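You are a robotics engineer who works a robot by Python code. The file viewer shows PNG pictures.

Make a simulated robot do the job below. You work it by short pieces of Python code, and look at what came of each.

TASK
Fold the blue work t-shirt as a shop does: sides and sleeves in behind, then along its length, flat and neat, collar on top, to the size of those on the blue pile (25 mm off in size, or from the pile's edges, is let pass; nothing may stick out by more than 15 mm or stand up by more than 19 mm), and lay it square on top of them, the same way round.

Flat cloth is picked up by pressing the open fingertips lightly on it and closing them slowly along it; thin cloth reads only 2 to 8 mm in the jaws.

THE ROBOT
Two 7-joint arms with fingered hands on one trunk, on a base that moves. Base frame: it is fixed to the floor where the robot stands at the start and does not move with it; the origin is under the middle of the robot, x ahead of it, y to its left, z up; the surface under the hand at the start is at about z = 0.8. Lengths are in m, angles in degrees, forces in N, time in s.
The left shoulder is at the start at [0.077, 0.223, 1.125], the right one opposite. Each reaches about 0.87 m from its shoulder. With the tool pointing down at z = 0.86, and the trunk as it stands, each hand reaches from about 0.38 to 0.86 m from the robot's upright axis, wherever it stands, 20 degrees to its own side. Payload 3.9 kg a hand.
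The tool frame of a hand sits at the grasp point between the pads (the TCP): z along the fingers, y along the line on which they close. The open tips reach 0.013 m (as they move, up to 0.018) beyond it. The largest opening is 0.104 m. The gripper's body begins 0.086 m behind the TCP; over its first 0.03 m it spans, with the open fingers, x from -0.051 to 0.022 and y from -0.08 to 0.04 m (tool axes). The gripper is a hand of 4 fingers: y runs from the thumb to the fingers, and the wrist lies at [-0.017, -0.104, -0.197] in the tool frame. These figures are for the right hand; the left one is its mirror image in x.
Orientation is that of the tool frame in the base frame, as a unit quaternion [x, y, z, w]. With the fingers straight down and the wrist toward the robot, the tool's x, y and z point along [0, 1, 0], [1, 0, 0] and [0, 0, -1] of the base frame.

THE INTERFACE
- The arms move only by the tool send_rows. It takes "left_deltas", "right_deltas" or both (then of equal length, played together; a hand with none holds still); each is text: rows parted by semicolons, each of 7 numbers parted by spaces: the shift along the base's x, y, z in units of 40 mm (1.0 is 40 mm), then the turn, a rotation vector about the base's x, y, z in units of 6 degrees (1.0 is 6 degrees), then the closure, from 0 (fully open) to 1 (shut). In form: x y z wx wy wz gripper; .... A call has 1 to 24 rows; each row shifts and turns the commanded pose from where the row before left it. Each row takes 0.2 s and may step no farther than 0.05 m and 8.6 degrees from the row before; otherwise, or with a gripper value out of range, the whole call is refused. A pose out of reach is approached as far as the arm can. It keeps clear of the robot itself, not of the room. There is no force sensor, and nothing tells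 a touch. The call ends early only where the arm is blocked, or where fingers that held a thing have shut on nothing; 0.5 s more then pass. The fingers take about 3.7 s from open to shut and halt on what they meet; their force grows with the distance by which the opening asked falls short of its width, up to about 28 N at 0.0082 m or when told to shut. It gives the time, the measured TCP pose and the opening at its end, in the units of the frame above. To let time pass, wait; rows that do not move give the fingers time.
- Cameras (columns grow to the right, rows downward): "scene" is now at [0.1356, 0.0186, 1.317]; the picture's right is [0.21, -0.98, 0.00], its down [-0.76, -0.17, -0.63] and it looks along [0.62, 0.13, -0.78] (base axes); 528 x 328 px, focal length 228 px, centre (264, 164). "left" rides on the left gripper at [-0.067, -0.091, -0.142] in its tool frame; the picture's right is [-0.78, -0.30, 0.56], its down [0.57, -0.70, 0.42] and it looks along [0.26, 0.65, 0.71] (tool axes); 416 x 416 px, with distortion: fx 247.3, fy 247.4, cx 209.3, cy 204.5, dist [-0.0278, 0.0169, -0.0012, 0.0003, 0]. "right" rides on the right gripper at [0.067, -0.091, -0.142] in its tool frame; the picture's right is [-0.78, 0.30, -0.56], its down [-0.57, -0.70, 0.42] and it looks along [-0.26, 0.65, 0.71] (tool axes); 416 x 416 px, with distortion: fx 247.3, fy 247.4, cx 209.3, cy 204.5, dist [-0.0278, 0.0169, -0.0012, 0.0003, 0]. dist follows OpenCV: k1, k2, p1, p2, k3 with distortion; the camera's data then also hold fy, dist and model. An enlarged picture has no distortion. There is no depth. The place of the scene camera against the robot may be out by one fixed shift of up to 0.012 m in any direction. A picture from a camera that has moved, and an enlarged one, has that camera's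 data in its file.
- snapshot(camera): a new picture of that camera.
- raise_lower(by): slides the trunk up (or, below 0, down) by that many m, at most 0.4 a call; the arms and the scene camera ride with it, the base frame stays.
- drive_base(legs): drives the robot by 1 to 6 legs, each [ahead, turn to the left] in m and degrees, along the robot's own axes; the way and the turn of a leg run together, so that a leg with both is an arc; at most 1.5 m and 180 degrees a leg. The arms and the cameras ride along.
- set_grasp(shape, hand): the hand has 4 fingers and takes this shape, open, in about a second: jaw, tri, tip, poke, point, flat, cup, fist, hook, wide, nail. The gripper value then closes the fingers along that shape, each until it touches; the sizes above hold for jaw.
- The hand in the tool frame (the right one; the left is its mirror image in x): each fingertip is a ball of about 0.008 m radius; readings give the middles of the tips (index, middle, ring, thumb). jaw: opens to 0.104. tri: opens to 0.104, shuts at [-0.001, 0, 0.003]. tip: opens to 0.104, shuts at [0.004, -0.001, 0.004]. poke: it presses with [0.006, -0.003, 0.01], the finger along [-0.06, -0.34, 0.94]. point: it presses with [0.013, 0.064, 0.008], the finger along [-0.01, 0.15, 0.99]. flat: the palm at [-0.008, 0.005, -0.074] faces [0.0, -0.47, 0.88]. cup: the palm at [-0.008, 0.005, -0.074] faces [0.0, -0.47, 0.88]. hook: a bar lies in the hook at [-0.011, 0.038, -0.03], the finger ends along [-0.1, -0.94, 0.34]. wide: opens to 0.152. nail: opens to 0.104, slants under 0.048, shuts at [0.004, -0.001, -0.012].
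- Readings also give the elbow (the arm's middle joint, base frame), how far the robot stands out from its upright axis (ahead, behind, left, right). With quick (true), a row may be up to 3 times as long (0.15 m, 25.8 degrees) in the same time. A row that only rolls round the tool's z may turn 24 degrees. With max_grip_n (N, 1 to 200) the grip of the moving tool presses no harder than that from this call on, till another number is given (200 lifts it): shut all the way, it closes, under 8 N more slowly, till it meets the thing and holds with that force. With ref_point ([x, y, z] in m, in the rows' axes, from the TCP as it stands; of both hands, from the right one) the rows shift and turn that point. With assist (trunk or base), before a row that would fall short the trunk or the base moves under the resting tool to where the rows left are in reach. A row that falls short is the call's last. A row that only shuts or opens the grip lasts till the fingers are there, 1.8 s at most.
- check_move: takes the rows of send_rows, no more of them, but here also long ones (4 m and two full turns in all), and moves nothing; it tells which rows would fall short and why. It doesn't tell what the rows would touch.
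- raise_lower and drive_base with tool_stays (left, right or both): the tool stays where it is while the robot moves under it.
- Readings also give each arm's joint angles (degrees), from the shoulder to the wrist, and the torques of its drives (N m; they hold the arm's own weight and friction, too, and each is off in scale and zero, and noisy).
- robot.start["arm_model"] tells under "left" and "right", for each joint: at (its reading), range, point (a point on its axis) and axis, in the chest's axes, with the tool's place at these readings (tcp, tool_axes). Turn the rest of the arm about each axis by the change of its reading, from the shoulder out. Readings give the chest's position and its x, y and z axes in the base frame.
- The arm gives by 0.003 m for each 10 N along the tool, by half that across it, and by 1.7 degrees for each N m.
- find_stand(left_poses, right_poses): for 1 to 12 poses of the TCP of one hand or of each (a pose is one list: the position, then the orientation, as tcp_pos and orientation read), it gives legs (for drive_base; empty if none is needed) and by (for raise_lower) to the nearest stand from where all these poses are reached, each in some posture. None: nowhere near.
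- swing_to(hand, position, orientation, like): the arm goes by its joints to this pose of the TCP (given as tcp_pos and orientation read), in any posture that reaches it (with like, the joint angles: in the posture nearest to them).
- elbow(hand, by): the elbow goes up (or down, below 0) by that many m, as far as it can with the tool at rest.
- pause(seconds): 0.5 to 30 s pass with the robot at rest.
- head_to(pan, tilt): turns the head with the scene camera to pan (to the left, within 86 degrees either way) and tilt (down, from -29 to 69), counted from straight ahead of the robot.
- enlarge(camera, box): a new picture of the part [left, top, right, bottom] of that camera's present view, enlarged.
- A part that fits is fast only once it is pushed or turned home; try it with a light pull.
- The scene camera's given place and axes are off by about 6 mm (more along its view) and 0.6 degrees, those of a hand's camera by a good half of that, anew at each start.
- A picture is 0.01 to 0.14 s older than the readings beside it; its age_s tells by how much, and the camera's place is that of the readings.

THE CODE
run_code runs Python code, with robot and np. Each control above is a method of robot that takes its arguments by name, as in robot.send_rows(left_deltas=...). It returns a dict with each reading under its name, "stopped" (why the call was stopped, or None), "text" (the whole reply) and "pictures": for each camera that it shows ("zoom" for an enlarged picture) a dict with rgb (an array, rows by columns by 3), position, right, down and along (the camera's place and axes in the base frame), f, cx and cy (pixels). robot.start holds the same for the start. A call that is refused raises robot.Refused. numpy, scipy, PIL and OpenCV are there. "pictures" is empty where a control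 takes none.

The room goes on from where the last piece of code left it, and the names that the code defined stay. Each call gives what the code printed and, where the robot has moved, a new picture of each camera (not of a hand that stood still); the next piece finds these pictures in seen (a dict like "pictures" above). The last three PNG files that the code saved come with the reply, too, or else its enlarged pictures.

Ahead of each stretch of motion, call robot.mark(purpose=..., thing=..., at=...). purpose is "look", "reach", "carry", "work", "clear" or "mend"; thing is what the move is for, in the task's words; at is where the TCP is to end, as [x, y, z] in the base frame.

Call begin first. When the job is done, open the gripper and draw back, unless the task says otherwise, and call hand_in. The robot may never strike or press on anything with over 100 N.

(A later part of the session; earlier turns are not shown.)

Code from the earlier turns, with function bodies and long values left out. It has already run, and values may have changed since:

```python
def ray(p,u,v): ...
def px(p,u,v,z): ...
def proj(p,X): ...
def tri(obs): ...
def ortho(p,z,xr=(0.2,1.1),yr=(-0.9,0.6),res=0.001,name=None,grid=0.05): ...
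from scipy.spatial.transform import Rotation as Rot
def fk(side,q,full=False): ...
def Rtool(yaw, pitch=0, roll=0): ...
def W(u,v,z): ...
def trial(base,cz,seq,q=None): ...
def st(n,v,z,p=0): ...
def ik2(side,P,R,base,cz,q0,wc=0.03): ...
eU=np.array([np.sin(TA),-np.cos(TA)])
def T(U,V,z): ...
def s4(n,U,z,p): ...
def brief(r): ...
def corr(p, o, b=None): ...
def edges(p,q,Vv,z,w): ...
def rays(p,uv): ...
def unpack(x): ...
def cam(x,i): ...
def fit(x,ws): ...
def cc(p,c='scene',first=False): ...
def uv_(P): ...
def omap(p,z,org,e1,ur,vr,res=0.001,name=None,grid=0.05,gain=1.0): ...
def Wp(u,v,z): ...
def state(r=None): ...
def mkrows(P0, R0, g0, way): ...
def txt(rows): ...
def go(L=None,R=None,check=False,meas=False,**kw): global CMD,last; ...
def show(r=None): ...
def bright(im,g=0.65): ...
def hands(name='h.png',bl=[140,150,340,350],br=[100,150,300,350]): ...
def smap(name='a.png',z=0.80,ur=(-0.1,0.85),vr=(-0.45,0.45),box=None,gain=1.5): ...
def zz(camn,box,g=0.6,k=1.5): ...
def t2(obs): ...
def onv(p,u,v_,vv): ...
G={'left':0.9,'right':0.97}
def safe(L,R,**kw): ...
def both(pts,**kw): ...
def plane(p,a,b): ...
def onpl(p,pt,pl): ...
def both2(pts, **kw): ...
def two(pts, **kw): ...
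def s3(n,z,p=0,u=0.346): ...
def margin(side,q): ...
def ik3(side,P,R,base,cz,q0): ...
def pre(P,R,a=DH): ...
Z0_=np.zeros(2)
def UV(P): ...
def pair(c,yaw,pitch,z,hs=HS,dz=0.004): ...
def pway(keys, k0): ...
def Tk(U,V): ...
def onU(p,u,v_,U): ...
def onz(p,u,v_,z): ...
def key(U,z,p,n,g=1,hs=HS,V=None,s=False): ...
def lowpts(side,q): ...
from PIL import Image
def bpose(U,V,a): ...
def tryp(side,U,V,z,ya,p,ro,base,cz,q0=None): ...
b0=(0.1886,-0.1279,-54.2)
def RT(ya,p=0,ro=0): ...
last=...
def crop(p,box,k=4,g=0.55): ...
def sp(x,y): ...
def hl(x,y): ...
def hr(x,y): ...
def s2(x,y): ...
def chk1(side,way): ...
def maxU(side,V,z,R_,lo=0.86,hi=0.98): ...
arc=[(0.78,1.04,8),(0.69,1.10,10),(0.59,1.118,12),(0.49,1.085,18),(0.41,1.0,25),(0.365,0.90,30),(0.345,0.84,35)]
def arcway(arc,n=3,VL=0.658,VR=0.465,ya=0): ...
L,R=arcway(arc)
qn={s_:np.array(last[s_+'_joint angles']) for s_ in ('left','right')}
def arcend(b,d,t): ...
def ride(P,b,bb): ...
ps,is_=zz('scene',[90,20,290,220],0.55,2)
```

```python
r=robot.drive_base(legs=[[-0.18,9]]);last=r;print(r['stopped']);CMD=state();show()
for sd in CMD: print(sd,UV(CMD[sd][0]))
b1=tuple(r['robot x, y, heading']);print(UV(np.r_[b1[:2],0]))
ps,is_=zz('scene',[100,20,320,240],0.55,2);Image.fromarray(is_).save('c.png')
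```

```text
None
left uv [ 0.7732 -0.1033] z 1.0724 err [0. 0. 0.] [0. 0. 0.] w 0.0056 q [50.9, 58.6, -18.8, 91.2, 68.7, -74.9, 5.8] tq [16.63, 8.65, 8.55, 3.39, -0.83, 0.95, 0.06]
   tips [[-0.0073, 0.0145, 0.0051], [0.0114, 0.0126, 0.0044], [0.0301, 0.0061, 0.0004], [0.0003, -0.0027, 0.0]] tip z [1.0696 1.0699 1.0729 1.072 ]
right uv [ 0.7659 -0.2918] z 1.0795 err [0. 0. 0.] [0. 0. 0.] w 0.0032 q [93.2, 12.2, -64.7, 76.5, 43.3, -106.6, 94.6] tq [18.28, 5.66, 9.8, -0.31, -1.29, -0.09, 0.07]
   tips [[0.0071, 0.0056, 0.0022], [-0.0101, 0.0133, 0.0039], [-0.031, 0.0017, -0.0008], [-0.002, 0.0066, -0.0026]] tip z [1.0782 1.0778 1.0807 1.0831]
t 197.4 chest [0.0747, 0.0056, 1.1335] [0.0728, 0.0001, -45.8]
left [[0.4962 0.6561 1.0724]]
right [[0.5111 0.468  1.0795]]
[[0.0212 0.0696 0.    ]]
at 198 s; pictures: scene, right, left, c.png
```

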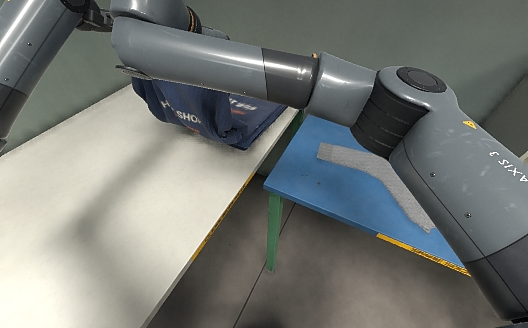

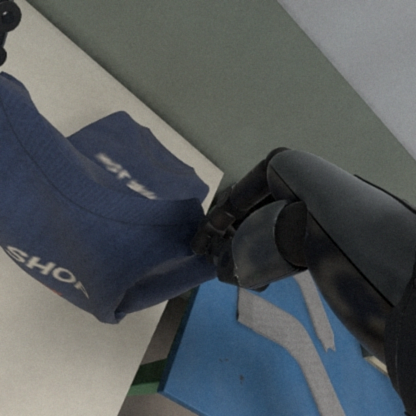

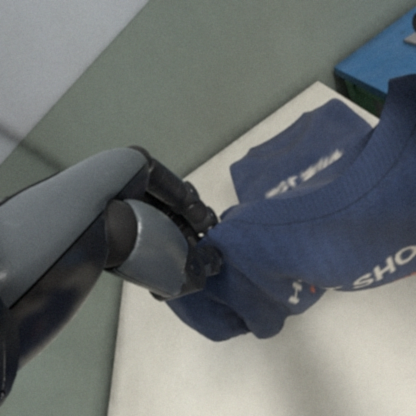

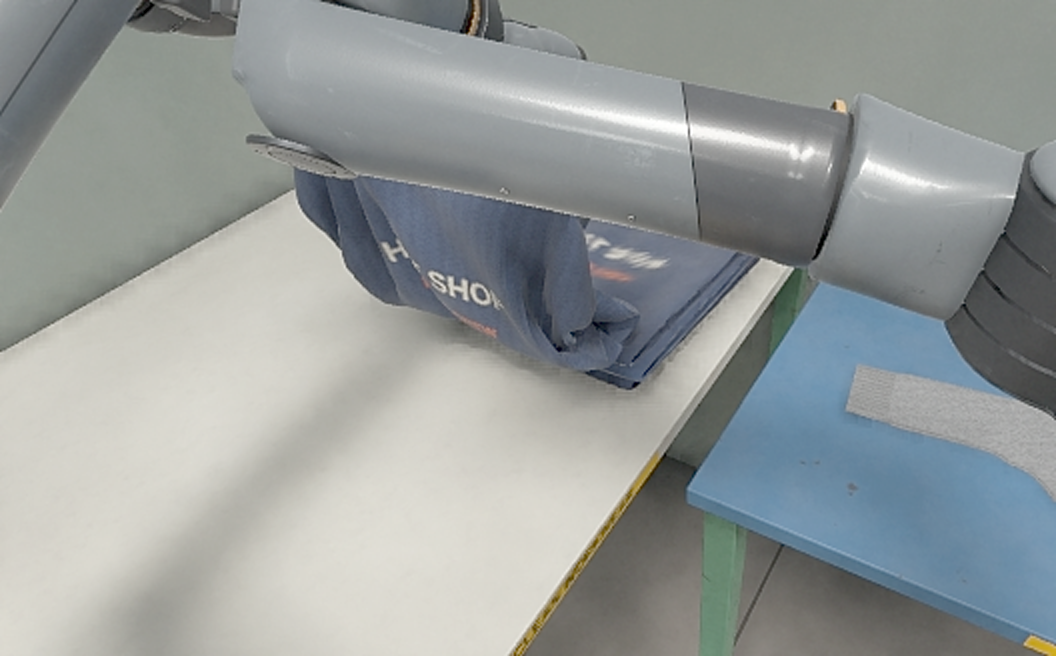

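```python
p3,i3=zz('right',[0,80,230,340],0.5,2);p5,i5=zz('left',[150,80,416,350],0.5,2)
Image.fromarray(np.hstack([i5,i3])).save('a.png')
ps,is_=zz('scene',[135,85,275,160],0.5,2.4);Image.fromarray(is_).save('c.png')
```

```text
at 198 s; pictures: a.png, c.png
```

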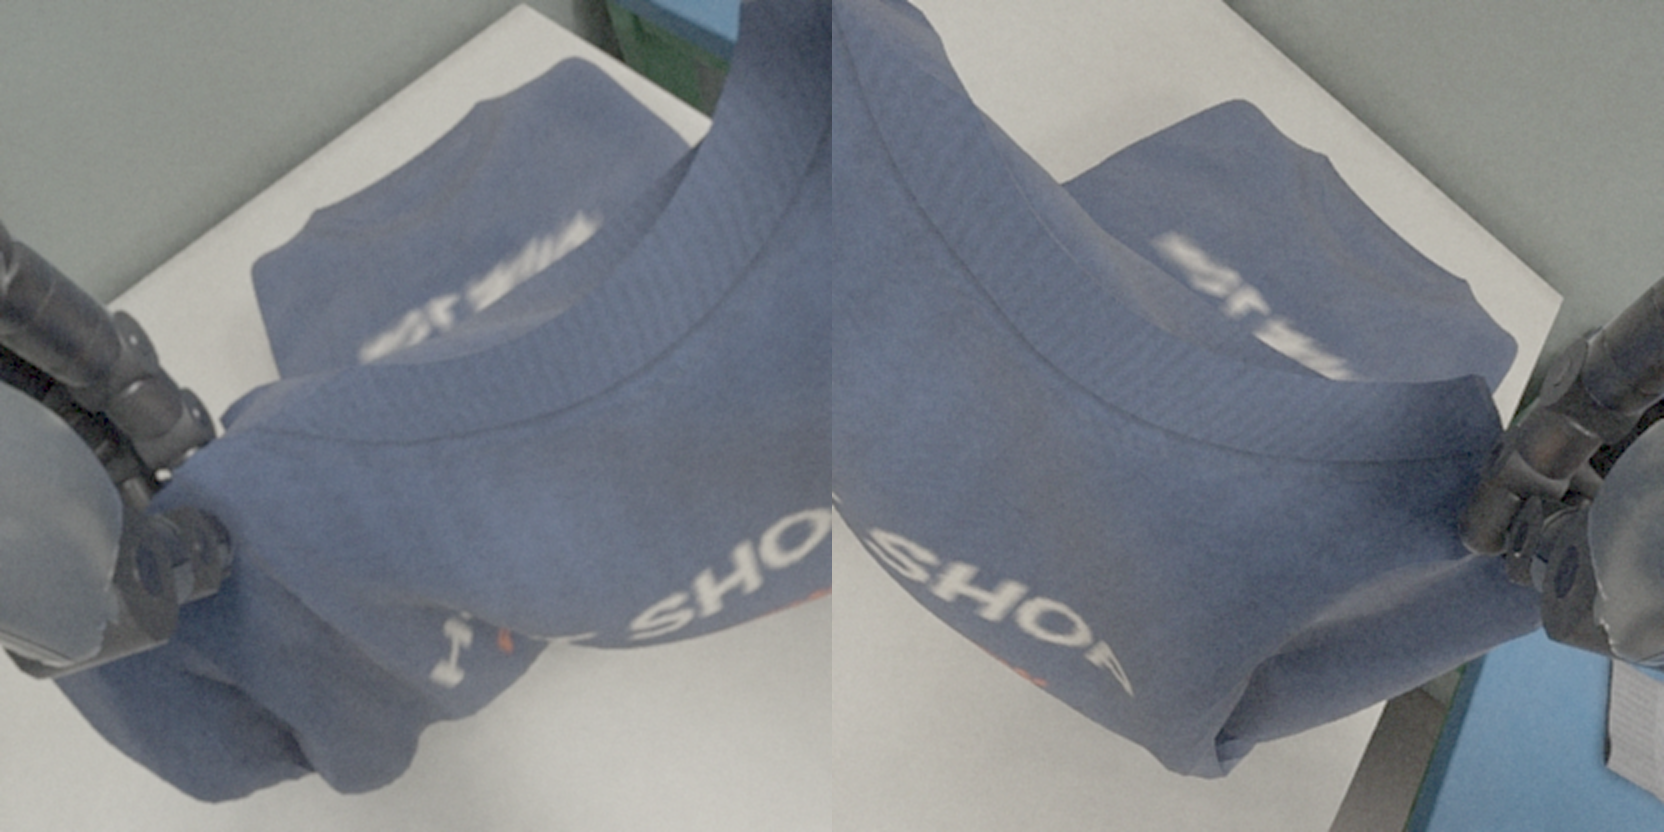

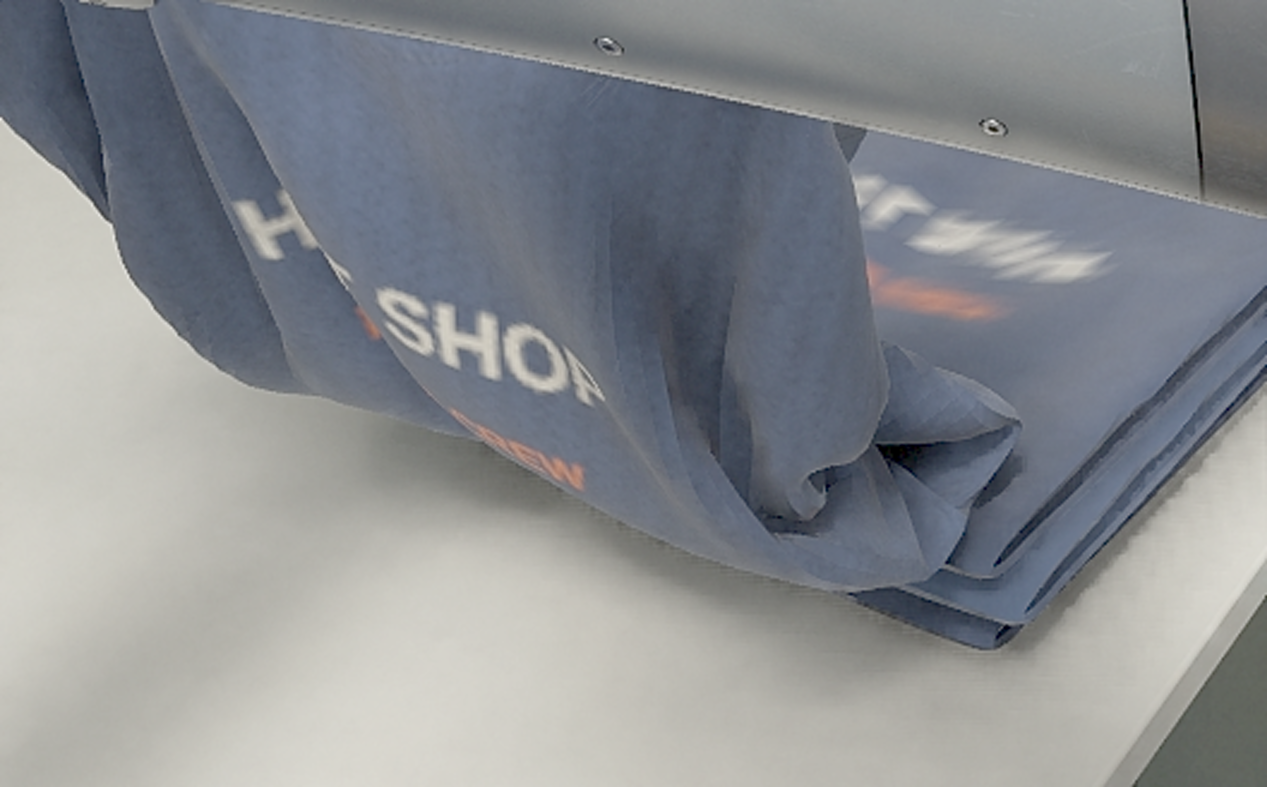

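```python
qn={s_:np.array(last[s_+'_joint angles']) for s_ in ('left','right')}
for (bu,bv,h) in ((0.021,0.07,65),(0.021,0.07,80),(0.021,0.07,92),(-0.05,0.0,65),(0.04,0.12,85)):
    bb=bpose(bu,bv,h);print(bu,bv,h)
    for ya in (0,20):
        q=dict(qn)
        for U,z,p_ in ((0.12,1.0,10),(-0.07,0.84,10),(-0.07,0.84,30)):
            out=f'  ya{ya} U{U} p{p_}'
            for sd,V in (('left',0.79),('right',0.595)):
                q[sd],ep,er=ik2(sd,T(U,V,z),RT(ya,p_),bb,1.133,q[sd]);out+=' | %.0f/%.0f %s'%(ep,er,np.round(q[sd]).astype(int))
            print(out)
```

```text
0.021 0.07 65
  ya0 U0.12 p10 | 0/0 [ 59  52 -29  73  98 -76 -41] | 0/0 [ 128   -1 -105   69  110 -103  146]
  ya0 U-0.07 p10 | 0/0 [ 33  60 -18  70 105 -76 -67] | 45/14 [ 103  -21  -92   58   83 -100  160]
  ya0 U-0.07 p30 | 0/0 [ 30  50  -1  58 111 -83 -80] | 74/23 [ 101  -21  -94   63   74 -110  159]
  ya20 U0.12 p10 | 0/0 [ 53  57 -31  89  84 -64 -13] | 0/0 [ 127    9 -102   88   96  -94  140]
  ya20 U-0.07 p10 | 0/0 [ 20  61 -11  87  93 -61 -43] | 30/9 [102 -21 -95  62  72 -97 146]
  ya20 U-0.07 p30 | 0/0 [ 12  46  10  84  98 -64 -60] | 54/17 [  97  -21  -97   67   57 -108  147]
0.021 0.07 80
  ya0 U0.12 p10 | 0/0 [ 79  24 -34  43  93 -79 -53] | 0/0 [ 130   18 -114   89  117  -99  155]
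  ya0 U-0.07 p10 | 0/0 [ 58  38 -32  47 100 -79 -73] | 13/4 [  95  -21  -94   42   83 -112  158]
  ya0 U-0.07 p30 | 0/0 [ 63  28  -2  21  91 -90 -93] | 38/14 [ 101  -21 -106   49   90 -113  160]
  ya20 U0.12 p10 | 0/0 [ 69  33 -40  69  82 -65 -21] | 0/0 [ 128   27 -110  104  100  -94  148]
  ya20 U-0.07 p10 | 0/0 [ 45  45 -30  72  90 -63 -46] | 0/0 [ 103  -19 -104   52   88 -102  148]
  ya20 U-0.07 p30 | 0/0 [ 34  36  -9  70  96 -63 -63] | 19/7 [  97  -21 -106   54   72 -113  149]
0.021 0.07 92
  ya0 U0.12 p10 | 16/5 [ 92   4 -32  21  91 -74 -63] | 0/0 [ 131   33 -121  102  118  -97  161]
  ya0 U-0.07 p10 | 11/4 [ 74  15 -30  21  91 -79 -84] | 0/0 [ 104   -9 -112   52  110 -106  164]
  ya0 U-0.07 p30 | 18/6 [ 68  16  -9  21  90 -82 -93] | 16/7 [ 103  -21 -125   41  113 -113  159]
  ya20 U0.12 p10 | 0/0 [ 85  11 -43  40  87 -64 -35] | 0/0 [ 128   42 -115  116  100  -96  154]
  ya20 U-0.07 p10 | 0/0 [ 62  26 -38  51  90 -64 -54] | 0/0 [ 109   -2 -113   73  101  -96  159]
  ya20 U-0.07 p30 | 0/0 [ 52  22 -18  50  96 -65 -70] | 0/0 [ 100  -18 -119   51   93 -113  153]
-0.05 0.0 65
  ya0 U0.12 p10 | 8/3 [ 85  29 -31  21  91 -76 -62] | 0/0 [ 115   -2 -104   51   95 -105  132]
  ya0 U-0.07 p10 | 2/0 [ 65  39 -20  21  91 -81 -83] | 41/13 [ 98 -21 -96  45  76 -97 147]
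  ya0 U-0.07 p30 | 9/3 [ 58  38   4  20  90 -85 -92] | 66/21 [  95  -21  -98   51   64 -106  148]
  ya20 U0.12 p10 | 0/0 [ 70  37 -33  53  79 -66 -27] | 0/0 [ 116   11 -102   75   84  -94  127]
  ya20 U-0.07 p10 | 0/0 [ 42  49 -21  62  88 -63 -47] | 23/7 [ 97 -21 -98  48  68 -93 134]
  ya20 U-0.07 p30 | 0/0 [ 33  40   2  62  93 -63 -64] | 42/13 [  92  -21 -101   54   51 -102  137]
0.04 0.12 85
  ya0 U0.12 p10 | 0/0 [ 73  28 -39  64  96 -76 -43] | 0/0 [ 136   23 -116  103  124  -95  163]
  ya0 U-0.07 p10 | 0/0 [ 53  42 -36  65 102 -76 -67] | 0/0 [ 105  -20 -106   48  108 -109  166]
  ya0 U-0.07 p30 | 0/0 [ 47  35 -19  53 109 -83 -81] | 27/11 [ 107  -21 -110   54  107 -113  168]
  ya20 U0.12 p10 | 0/0 [ 67  35 -43  82  82 -64 -14] | 0/0 [ 134   32 -112  116  107  -93  157]
  ya20 U-0.07 p10 | 0/0 [ 42  47 -34  83  90 -61 -42] | 0/0 [ 112  -13 -108   69  101  -99  161]
  ya20 U-0.07 p30 | 0/0 [ 30  37 -13  81  96 -62 -59] | 11/5 [ 105  -21 -110   61   91 -113  159]
at 198 s; pictures: none, as the robot has not moved
```

```python
robot.mark(purpose='mend',thing='blue work t-shirt (back to the table, face down, to refold)',at=list(T(-0.07,0.79,0.84)))
L=[(T(0.46,0.685,1.105),RT(4,9),1.0,3),(T(0.36,0.745,1.125),RT(2,9),1.0,4),(T(0.27,0.785,1.115),RT(0,9),1.0,4)]
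R=[(T(0.47,0.495,1.11),RT(4,9),1.0,3),(T(0.365,0.553,1.13),RT(2,9),1.0,4),(T(0.27,0.592,1.12),RT(0,9),1.0,4)]
r=safe(L,R)
ps,is_=zz('scene',[20,20,300,240],0.55,2);Image.fromarray(is_).save('c.png')
```

```text
right hand would fall short: row 6, 7, 8, 9, 10, 11 (row 6: the arm would meet the robot's body; short by 0.02 m and 0.0 degrees; no clear posture reaches the last pose from here; with assist the robot looks for a place from which the rows are in reach)
left fingertips at the last pose, as now bent (base frame): [[0.826, -0.044, 1.112], [0.844, -0.038, 1.112], [0.86, -0.025, 1.116], [0.829, -0.025, 1.115]]
right fingertips at the last pose, as now bent (base frame): [[0.653, -0.088, 1.119], [0.638, -0.102, 1.118], [0.617, -0.097, 1.121], [0.645, -0.092, 1.124]]
at 198 s; pictures: scene, c.png
```

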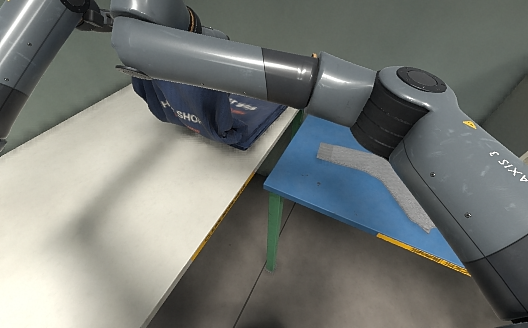

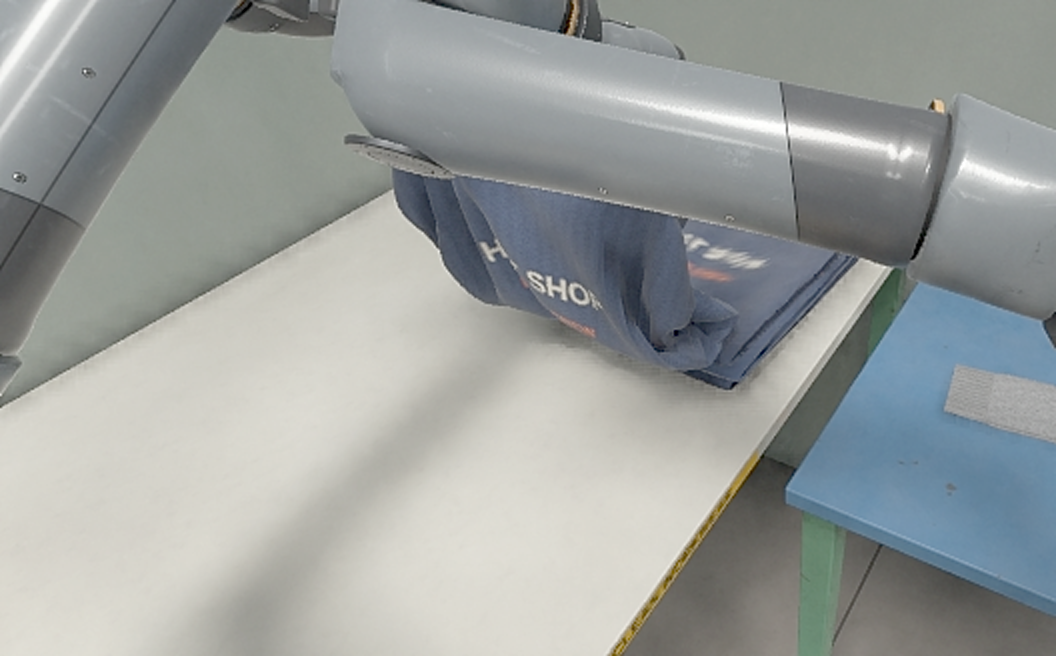

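```python
r=robot.drive_base(legs=[[0.0,28]]);last=r;print(r['stopped']);CMD=state();show()
for sd in CMD: print(sd,UV(CMD[sd][0]))
b1=tuple(r['robot x, y, heading']);print(UV(np.r_[b1[:2],0]),b1[2]+73)
ps,is_=zz('scene',[100,20,320,240],0.55,2);Image.fromarray(is_).save('c.png')
```

```text
None
left uv [0.4445 0.0975] z 1.0722 err [0. 0. 0.] [0. 0. 0.] w 0.0052 q [50.9, 58.6, -18.8, 91.1, 68.7, -74.9, 5.8] tq [16.57, 8.86, 8.65, 3.97, -0.73, 0.99, 0.03]
   tips [[-0.0085, 0.0146, 0.0039], [0.011, 0.0142, 0.0052], [0.0302, 0.0058, 0.0015], [0.0011, -0.0031, -0.0001]] tip z [1.0706 1.0692 1.0715 1.0718]
right uv [ 0.5312 -0.0709] z 1.0802 err [0. 0. 0.] [0. 0. 0.] w 0.0032 q [93.2, 12.2, -64.6, 76.4, 43.3, -106.6, 94.6] tq [18.75, 5.2, 9.61, -0.46, -1.32, -0.12, 0.1]
   tips [[0.007, 0.0044, 0.002], [-0.0101, 0.0133, 0.0039], [-0.0296, 0.0021, -0.001], [-0.002, 0.0066, -0.0026]] tip z [1.0789 1.0785 1.0816 1.0838]
t 200.3 chest [0.074, 0.0068, 1.1334] [0.0658, 0.0067, -16.0]
left [[0.1462 0.8169 1.0722]]
right [[0.2521 0.6599 1.0802]]
[[0.0128 0.0649 0.    ]] 57.0
at 200 s; pictures: scene, right, left, c.png
```

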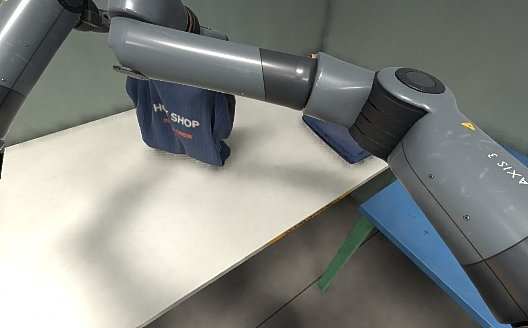

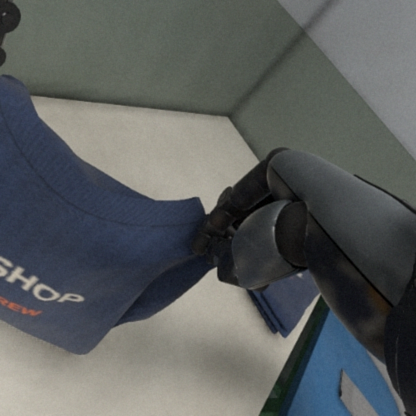

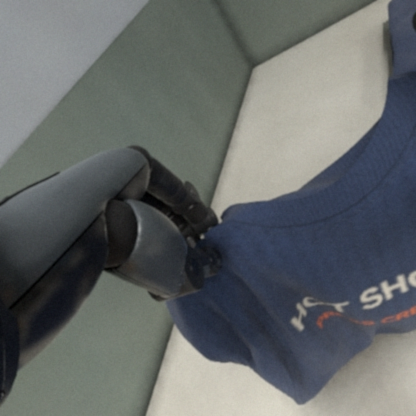

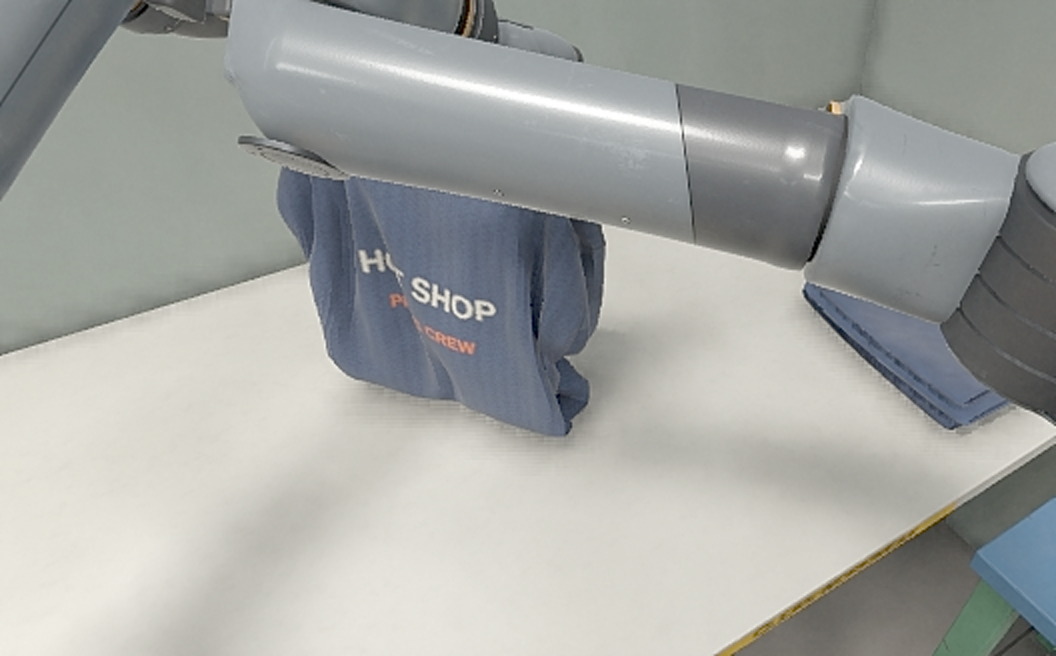

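```python
def pw(cU,cV,z,a,p,n,g=1.0,hs=0.0965,ya=None):
    l=np.array([-np.sin(np.radians(a)),np.cos(np.radians(a))]);c=np.array([cU,cV]);ya=a if ya is None else ya
    return (T(*(c+hs*l),z-0.004),RT(ya,p),g,n),(T(*(c-hs*l),z),RT(ya,p),g,n)
def pws(ks):
    w=[pw(*k) for k in ks];return [x[0] for x in w],[x[1] for x in w]
L,R=pws([(0.17,0.725,1.06,20,9,4),(0.10,0.705,1.02,12,10,3),(0.02,0.69,0.95,10,14,3),(-0.04,0.68,0.88,10,18,3),(-0.075,0.675,0.835,10,20,3)])
go(L,R,check=True)
def pose(w): return list(w[0])+list(Rot.from_matrix(w[1]).as_quat())
for i0 in (0,1,2,4):
    print(i0,robot.find_stand(left_poses=[pose(w) for w in L[i0:]],right_poses=[pose(w) for w in R[i0:]])['text'])
```

```text
right hand would fall short: row 7, 8, 9, 10, 11, 12, 13, 14, 15, 16 (row 7: the arm would meet the robot's body; short by 0.011 m and 1.0 degrees; no clear posture reaches the last pose from here; with assist the robot looks for a place from which the rows are in reach)
left fingertips at the last pose, as now bent (base frame): [[0.709, 0.296, 0.833], [0.726, 0.304, 0.832], [0.739, 0.32, 0.833], [0.709, 0.315, 0.831]]
right fingertips at the last pose, as now bent (base frame): [[0.546, 0.224, 0.834], [0.535, 0.206, 0.836], [0.512, 0.209, 0.837], [0.539, 0.219, 0.84]]
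0 legs: [[0.225, 0.0], [0.0, 60.0]]
by: 0.1
1 legs: [[0.0, 18.4], [0.2372, 0.0], [0.0, 41.6]]
by: 0.1
2 legs: [[0.0, -90.0], [-0.15, 0.0], [0.0, 105.0]]
by: 0.0
4 legs: [[0.0, -90.0], [-0.15, 0.0], [0.0, 105.0]]
by: -0.1
at 202 s; pictures: scene
```

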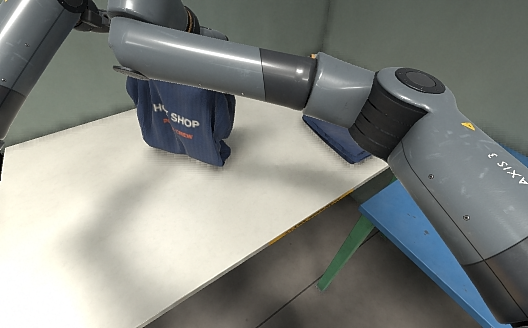

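```python
def rel(P,R_,bb,cz):
    b=tuple(last['robot x, y, heading']);Rz=Rot.from_euler('z',b[2]-bb[2],degrees=True).as_matrix()
    return Rz@(np.array(P)-[bb[0],bb[1],0])+[b[0],b[1],last['chest position'][2]-cz],Rz@R_
def emu(seq,full=False):
    # seq: (base,cz,(PL,RL) or None,(PR,RR) or None)
    a={}
    for i,sd in ((2,'left'),(3,'right')):
        if seq[0][i] is None: continue
        way=[(*rel(x[i][0],x[i][1],x[0],x[1]),G[sd],1) for x in seq]
        a[sd+'_deltas']=txt(mkrows(*CMD[sd],G[sd],way))
    t=robot.check_move(**a)['text']
    return '\n'.join(l[:(600 if full else 170)] for l in t.split('\n') if 'fingertips' not in l)
hold=(CMD['left'],CMD['right'])
ks=[(0.18,0.75,1.065,20,9,3),(0.10,0.745,1.02,10,10,3),(0.02,0.737,0.95,7,14,3),(-0.04,0.73,0.88,7,18,3),(-0.075,0.727,0.835,7,20,3)]
L,R=pws(ks)
for legs,dz in (([[0.17,48]],0.12),([[0.10,0],[0.08,48]],0.12),([[0.14,45]],0.12),([[0.10,0],[0.09,55]],0.12),([[0.14,35]],0.12)):
    seq=[(b1,1.133+dz,*hold)];bb=b1
    for d_,t_ in legs:
        for k in (1,2,3): seq.append((arcend(bb,d_*k/3,t_*k/3),1.133+dz,*hold))
        bb=seq[-1][0]
    n0=len(seq)
    seq+=[(bb,1.133+dz,l[:2],r[:2]) for l,r in zip(L,R)]
    print(legs,np.round(UV(np.r_[bb[:2],0])[0],3),round(bb[2]+73),n0,emu(seq))
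```

```text
[[0.17, 48]] [0.039 0.228 0.   ] 105 4 left hand would fall short: row 4 (row 4: the arm would meet the other arm; short by 0.113 m and 9.0 degrees; another posture of the arm reaches the last pose; with assis
right hand would fall short: row 4, 5, 6, 7, 8, 9 (row 4: joint 4, 6 at its end (1 is at the shoulder); short by 0.145 m and 13.0 degrees; another posture of the arm reac
[[0.1, 0], [0.08, 48]] [0.079 0.225 0.   ] 105 7 left hand would fall short: row 7 (row 7: the arm would meet the other arm; short by 0.102 m and 9.0 degrees; another posture of the arm reaches the last pose; with assis
right hand would fall short: row 7, 8, 9, 10, 11, 12 (row 7: joint 4, 6 at its end (1 is at the shoulder); short by 0.134 m and 14.0 degrees; another posture of the arm r
[[0.14, 45]] [0.038 0.199 0.   ] 102 4 left hand would fall short: row 4 (row 4: the arm would meet the other arm; short by 0.054 m and 5.0 degrees; another posture of the arm reaches the last pose; with assis
right hand would fall short: row 4, 5, 6, 7, 8, 9 (row 4: joint 4, 6 at its end (1 is at the shoulder); short by 0.094 m and 9.0 degrees; another posture of the arm reach
[[0.1, 0], [0.09, 55]] [0.076 0.235 0.   ] 112 7 left hand would fall short: row 7, 12 (row 7: the arm would meet the other arm; short by 0.176 m and 16.0 degrees; the last pose is in reach with the trunk moved by -0.05
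right hand would fall short: row 6, 7, 8, 9, 10, 11, 12 (row 6: joint 4, 6 at its end (1 is at the shoulder); short by 0.032 m and 3.0 degrees; another posture of the arm
[[0.14, 35]] [0.05  0.198 0.   ] 92 4 right hand would fall short: row 4, 6, 7, 8, 9 (row 4: joint 4, 6 at its end (1 is at the shoulder); short by 0.021 m and 2.0 degrees; no clear posture reaches the last p
at 202 s; pictures: scene
```

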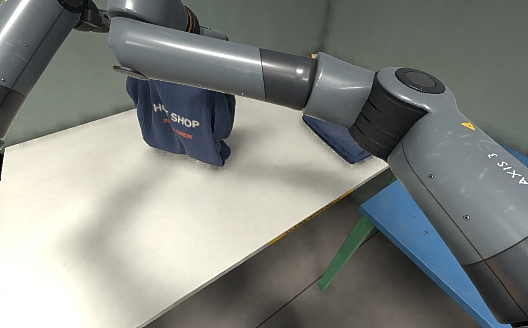

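```python
for cz in (1.133,1.22):
  for tturn in (24,30):
    bb=arcend(b1,0,tturn)
    L1,R1=pws([(0.24,0.715,1.06,14,9,4),(0.26,0.69,1.01,-3,10,3),(0.235,0.695,0.98,-9,12,3)])
    L2,R2=pws([(-0.06,0.73,0.90,12,16,3),(-0.085,0.727,0.835,10,18,3)])
    seq=[(b1,cz,l[:2],r[:2]) for l,r in zip(L1,R1)]+[(bb,cz,l[:2],r[:2]) for l,r in zip(L2,R2)]
    print(cz,tturn,UV(ride(T(0.235,0.695,1),b1,bb)),emu(seq))
```

```text
1.133 24 [[-0.0405  0.7309  1.    ]] right hand would fall short: row 4, 5 (row 4: the arm would meet the robot's body; short by 0.053 m and 3.0 degrees; no clear posture reaches the last pose from here; it 
1.133 30 [[-0.1098  0.7217  1.    ]] left hand would fall short: row 4, 5 (row 4: the arm would meet the other arm; short by 0.006 m and 1.0 degrees; the last pose is in reach with the trunk moved by -0.1 m;
right hand would fall short: row 5 (row 5: the arm would meet the robot's body; short by 0.053 m and 2.0 degrees; no clear posture reaches the last pose from here; it doe
1.22 24 [[-0.0405  0.7309  1.    ]] left hand would fall short: row 4, 5 (row 4: the arm would meet the other arm; short by 0.01 m and 1.0 degrees; the last pose is in reach with the trunk moved by -0.1 m; 
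right hand would fall short: row 4, 5 (row 4: the arm would meet the robot's body; short by 0.063 m and 3.0 degrees; no clear posture reaches the last pose from here; it 
1.22 30 [[-0.1098  0.7217  1.    ]] left hand would fall short: row 4, 5 (row 4: the arm is stretched; short by 0.032 m and 3.0 degrees; the last pose is in reach with the trunk moved by -0.2 m; with assist
right hand would fall short: row 5 (row 5: the arm would meet the robot's body; short by 0.071 m and 2.0 degrees; no clear posture reaches the last pose from here; it doe
at 202 s; pictures: scene
```

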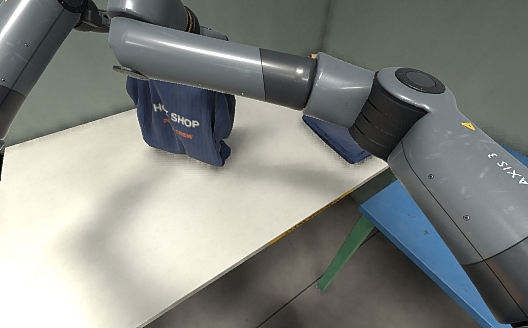

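```python
def RB(a,l,z):
    b=last['robot x, y, heading'];h=np.radians(b[2]);return np.array([b[0]+a*np.cos(h)-l*np.sin(h),b[1]+a*np.sin(h)+l*np.cos(h),z])
hd=last['robot x, y, heading'][2]
def ok2(a,l,yr,p,z=0.835,pl=-70):
    Lw=[(RB(a+0.193*-np.sin(np.radians(pl)),l+0.193*np.cos(np.radians(pl)),z),Rtool(hd+yr,p),1.0,3)]
    t=robot.check_move(left_deltas=txt(mkrows(*CMD['left'],1.0,Lw)),right_deltas=txt(mkrows(*CMD['right'],1.0,[(RB(a,l,z),Rtool(hd+yr,p),1.0,3)])))['text']
    return t.startswith('every')
for yr,p_ in ((-65,15),(-40,15),(-65,0)):
    for a_ in (0.42,0.49,0.56):
        print(yr,p_,a_,[(l_,ok2(a_,l_,yr,p_)) for l_ in (0.0,0.06,0.12,0.18)])
```

```text
-65 15 0.42 [(0.0, False), (0.06, False), (0.12, True), (0.18, False)]
-65 15 0.49 [(0.0, True), (0.06, True), (0.12, True), (0.18, False)]
-65 15 0.56 [(0.0, True), (0.06, True), (0.12, True), (0.18, False)]
-40 15 0.42 [(0.0, True), (0.06, True), (0.12, True), (0.18, True)]
-40 15 0.49 [(0.0, True), (0.06, True), (0.12, True), (0.18, True)]
-40 15 0.56 [(0.0, True), (0.06, True), (0.12, True), (0.18, True)]
-65 0 0.42 [(0.0, True), (0.06, True), (0.12, True), (0.18, True)]
-65 0 0.49 [(0.0, True), (0.06, True), (0.12, True), (0.18, True)]
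-65 0 0.56 [(0.0, True), (0.06, True), (0.12, True), (0.18, False)]
at 202 s; pictures: scene
```

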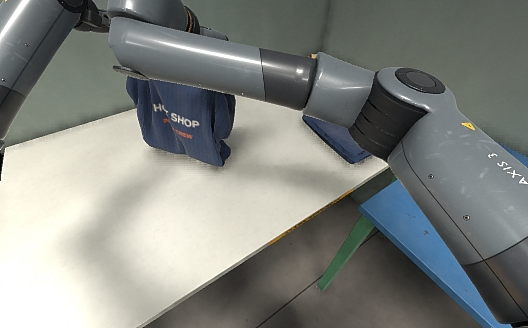

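```python
bb=arcend(b1,0,25)
L1,R1=pws([(0.235,0.71,1.065,16,9,4,1.0,0.0965,20),(0.255,0.68,1.04,0,9,3,1.0,0.0965,8),(0.24,0.675,1.0,-10,9,3,1.0,0.0965,0)])
L2,R2=pws([(-0.055,0.705,0.92,11,9,3,1.0,0.0965,23),(-0.075,0.70,0.83,7,9,4,1.0,0.0965,21)])
seq=[(b1,1.133,l[:2],r[:2]) for l,r in zip(L1,R1)]+[(bb,1.133,l[:2],r[:2]) for l,r in zip(L2,R2)]
t=emu(seq);print(t)
if t.startswith('every'):
    r=safe(L1,R1)
    if r and not r['stopped']:
        r=robot.drive_base(legs=[[0.0,24]]);last=r;print(r['stopped']);CMD=state()
        for sd in CMD: print(sd,UV(CMD[sd][0]))
        b1=tuple(r['robot x, y, heading']);print(UV(np.r_[b1[:2],0]),b1[2]+73)
        ps,is_=zz('scene',[100,20,400,240],0.55,2);Image.fromarray(is_).save('c.png')
```

```text
every row is in reach
left uv [0.5493 0.0378] z 0.9963 err [ 0.  -0.5  0.3] [-0.1  0.1  0.2] w 0.0052 q [58.2, 43.0, -24.7, 74.0, 82.5, -74.9, -29.3] tq [19.4, 6.89, 7.45, 4.88, -0.29, 0.85, 0.05]
   tips [[-0.0085, 0.0146, 0.0039], [0.0111, 0.0139, 0.005], [0.0302, 0.0058, 0.0015], [-0.0003, -0.0021, -0.0006]] tip z [0.9948 0.9935 0.9957 0.9966]
right uv [ 0.4939 -0.1465] z 1.0 err [ 0.6 -0.5  0. ] [-0.1 -0.2  0.3] w 0.0032 q [111.1, 11.3, -90.6, 82.0, 85.0, -111.0, 143.4] tq [16.08, 8.33, 8.45, -3.62, -1.2, -0.76, 0.1]
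   tips [[0.007, 0.0044, 0.002], [-0.0101, 0.0133, 0.0039], [-0.0296, 0.0021, -0.001], [-0.0028, 0.0067, -0.003]] tip z [0.9987 0.9983 1.0013 1.004 ]
t 204.7 chest [0.0739, 0.0064, 1.1333] [0.0658, 0.0067, -15.9]
None
left [[-0.0499  0.8078  0.9962]]
right [[-0.0023  0.6214  0.9998]]
[[0.0161 0.068  0.    ]] 81.0
at 208 s; pictures: scene, right, left, c.png
```

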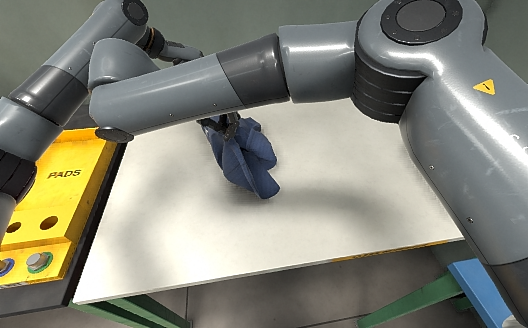

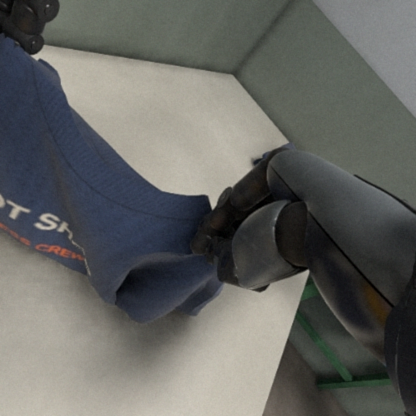

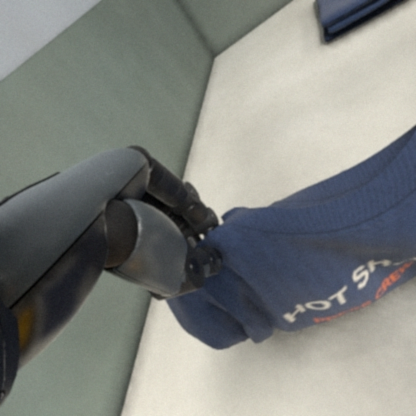

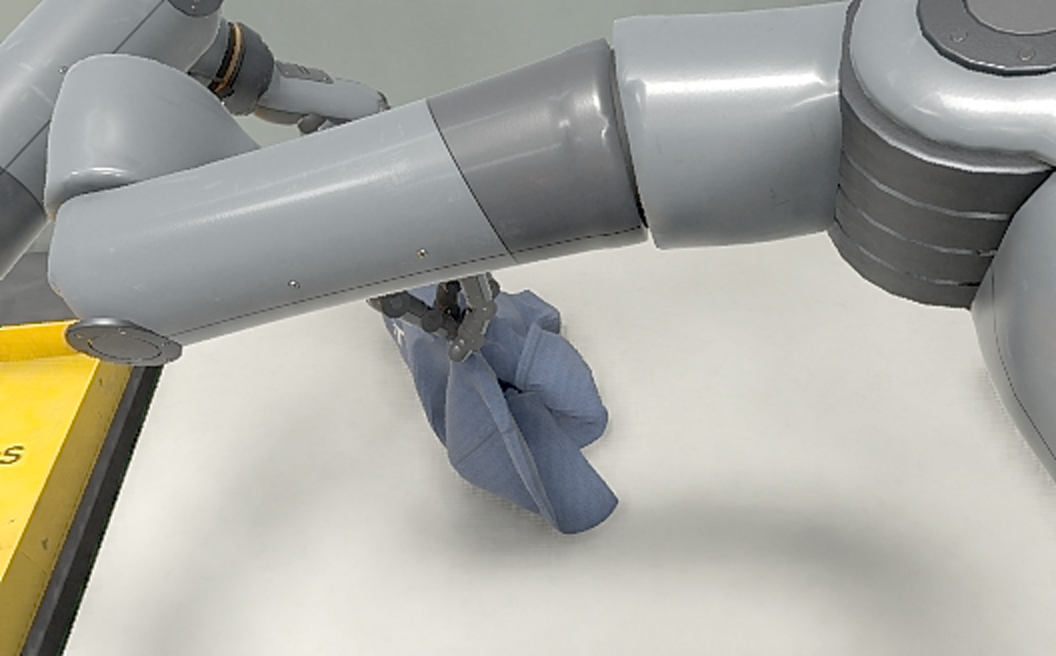

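```python
ps,is_=zz('scene',[190,105,300,205],0.5,2.2);Image.fromarray(is_).save('c.png')
p3,i3=zz('right',[40,150,270,350],0.5,2);p5,i5=zz('left',[150,160,416,380],0.5,2)
Image.fromarray(np.hstack([i5,i3])).save('a.png')
omap(cc(seen['scene']),0.81,Z0_,eU,(-0.35,0.35),(0.35,1.1),res=0.001,name='b.png',gain=1.6);
```

```text
at 208 s; pictures: c.png, a.png, b.png
```

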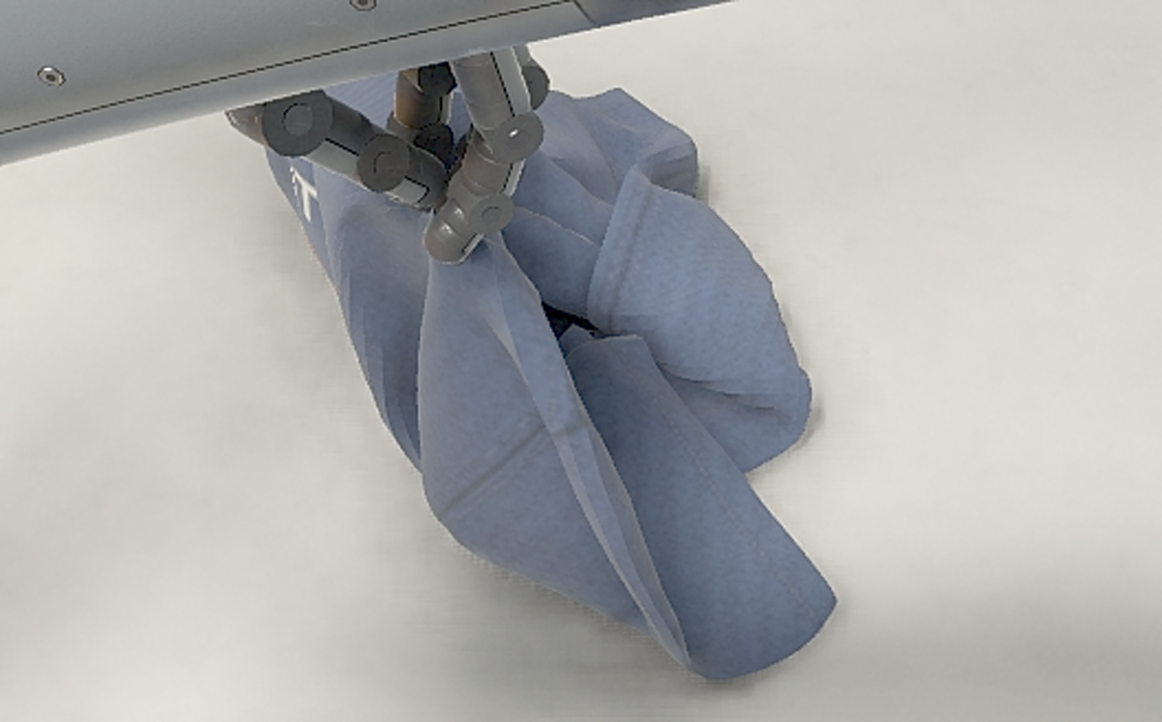

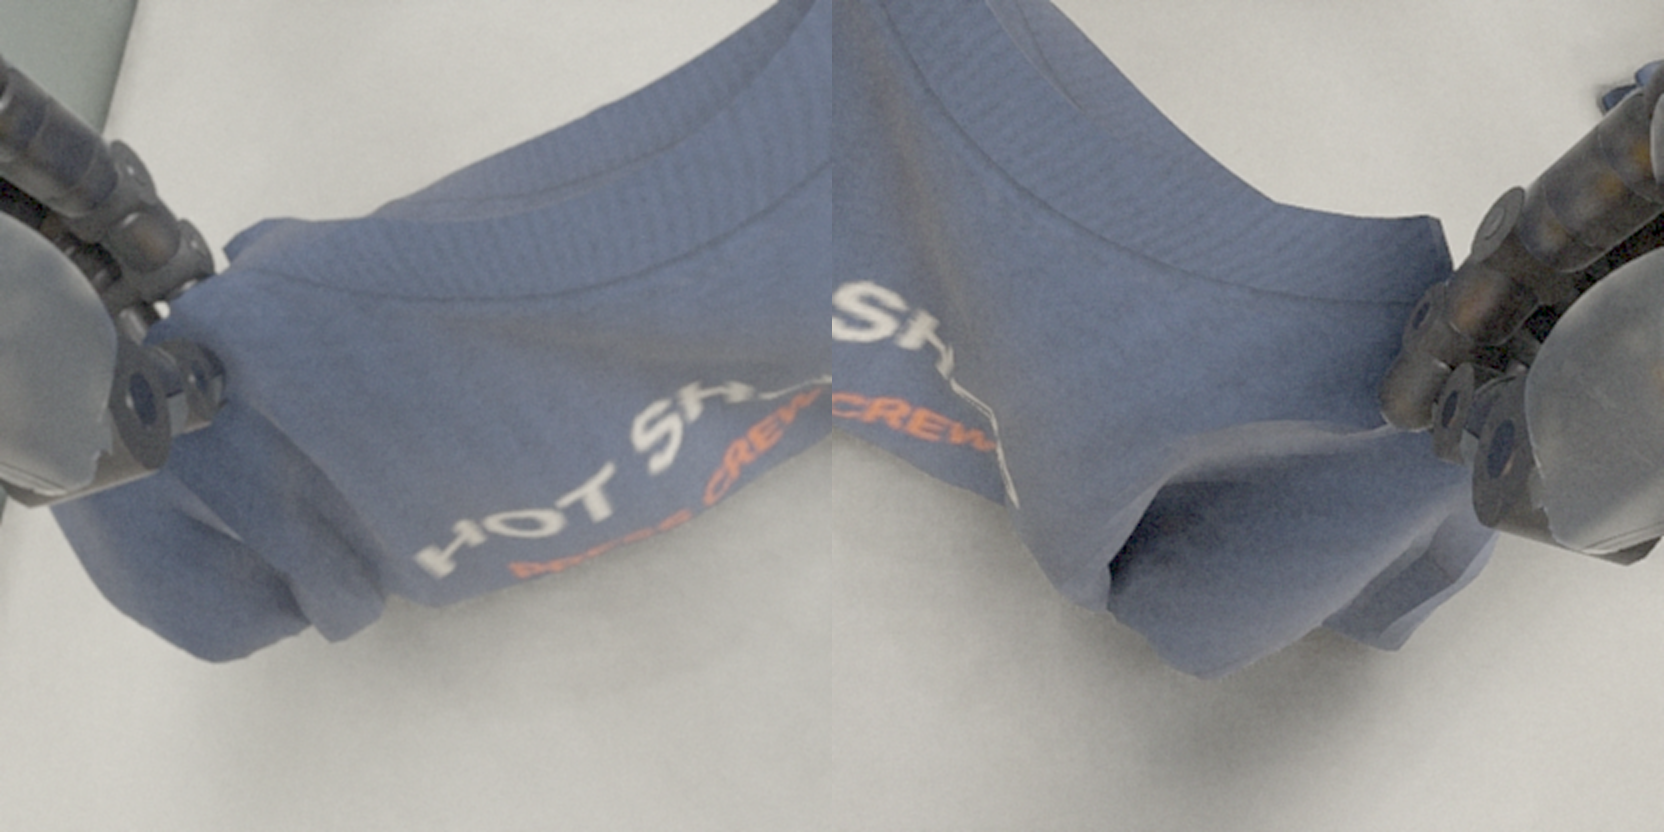

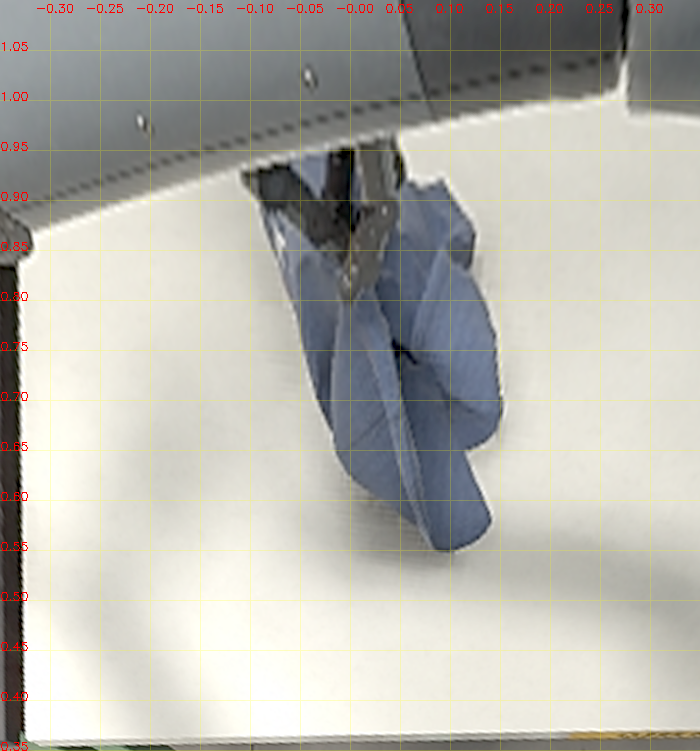

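```python
robot.mark(purpose='mend',thing='blue work t-shirt (let it hang out by the shoulders)',at=list(T(-0.03,0.71,1.35)))
r=robot.raise_lower(by=0.35);last=r;print(r['stopped']);CMD=state();show()
ps,is_=zz('scene',[120,90,400,300],0.55,2);Image.fromarray(is_).save('c.png')
```

```text
None
left uv [0.2476 0.1119] z 1.3448 err [0. 0. 0.] [0. 0. 0.] w 0.0032 q [61.2, 48.6, -33.8, 74.4, 90.6, -69.4, -29.1] tq [20.02, 7.4, 8.46, 3.66, -0.25, 0.83, 0.11]
   tips [[-0.0081, 0.0132, 0.0046], [0.011, 0.0134, 0.0055], [0.0299, 0.005, 0.0013], [0.0012, -0.0034, -0.0008]] tip z [1.3423 1.3414 1.3442 1.3451]
right uv [ 0.2732 -0.0787] z 1.3483 err [0. 0. 0.] [0. 0. 0.] w 0.0032 q [110.7, 11.3, -90.5, 82.0, 84.6, -110.9, 143.4] tq [17.28, 8.23, 9.1, -3.92, -1.13, -0.9, 0.08]
   tips [[0.007, 0.0044, 0.002], [-0.0101, 0.0133, 0.0039], [-0.0296, 0.0021, -0.001], [-0.0026, 0.0073, -0.0032]] tip z [1.347  1.3465 1.3496 1.3526]
t 213.3 chest [0.0746, 0.0069, 1.484] [0.0697, 0.0045, 8.0]
at 213 s; pictures: scene, right, left, c.png
```

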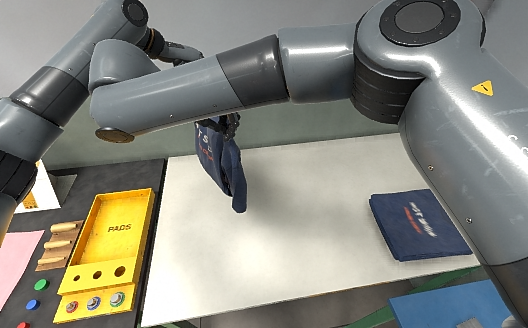

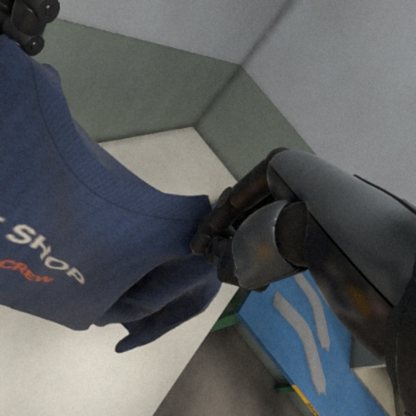

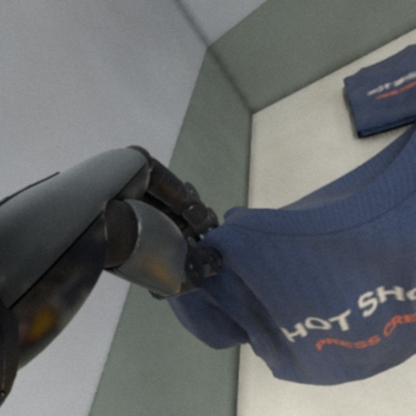

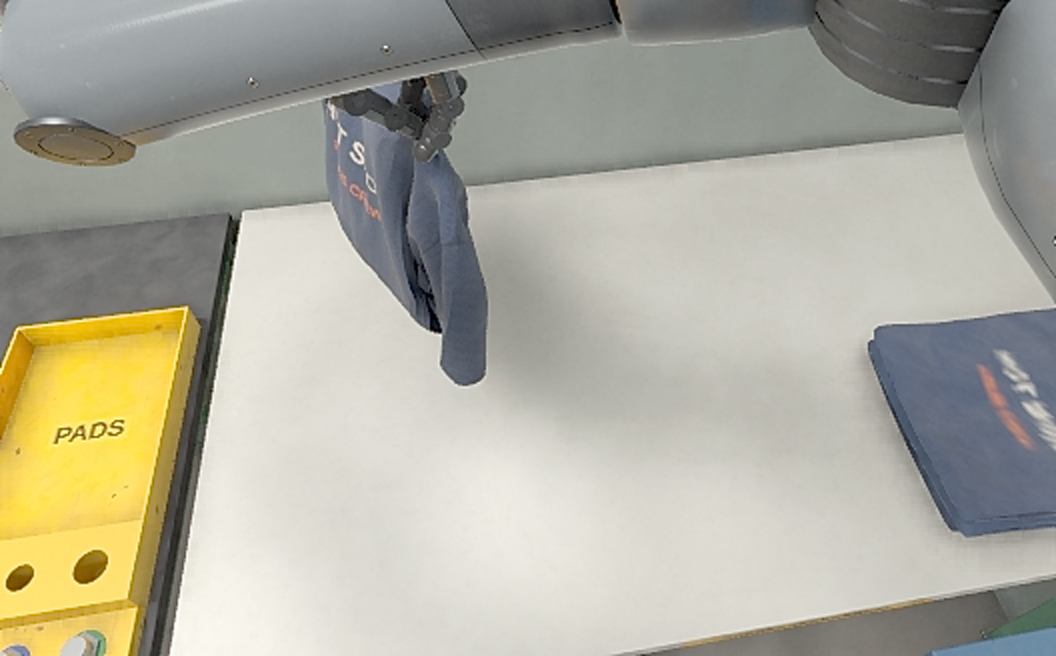

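```python
ps,is_=zz('scene',[170,105,280,225],0.5,2.4);Image.fromarray(is_).save('c.png')
p3,i3=zz('right',[0,130,260,390],0.5,2);p5,i5=zz('left',[140,150,416,416],0.5,2)
Image.fromarray(np.hstack([i5,i3])).save('a.png')
p4,i4=zz('right',[0,0,110,110],0.45,2);Image.fromarray(i4).save('b.png')
X,e=tri([(cc(seen['scene']),240,212),(cc(seen['right'],'right'),118,350)]);print(UV(X),e)
X,e=tri([(cc(seen['scene']),231,196),(cc(seen['right'],'right'),85,329)]);print(UV(X),e)
```

```text
[[0.0154 0.5741 1.0609]] [array([-1.3,  1. ]), array([ 1.7, -3.6])]
[[-0.0078  0.6293  1.0732]] [array([-1.1,  0.8]), array([ 1.8, -3.2])]
at 215 s; pictures: c.png, a.png, b.png
```

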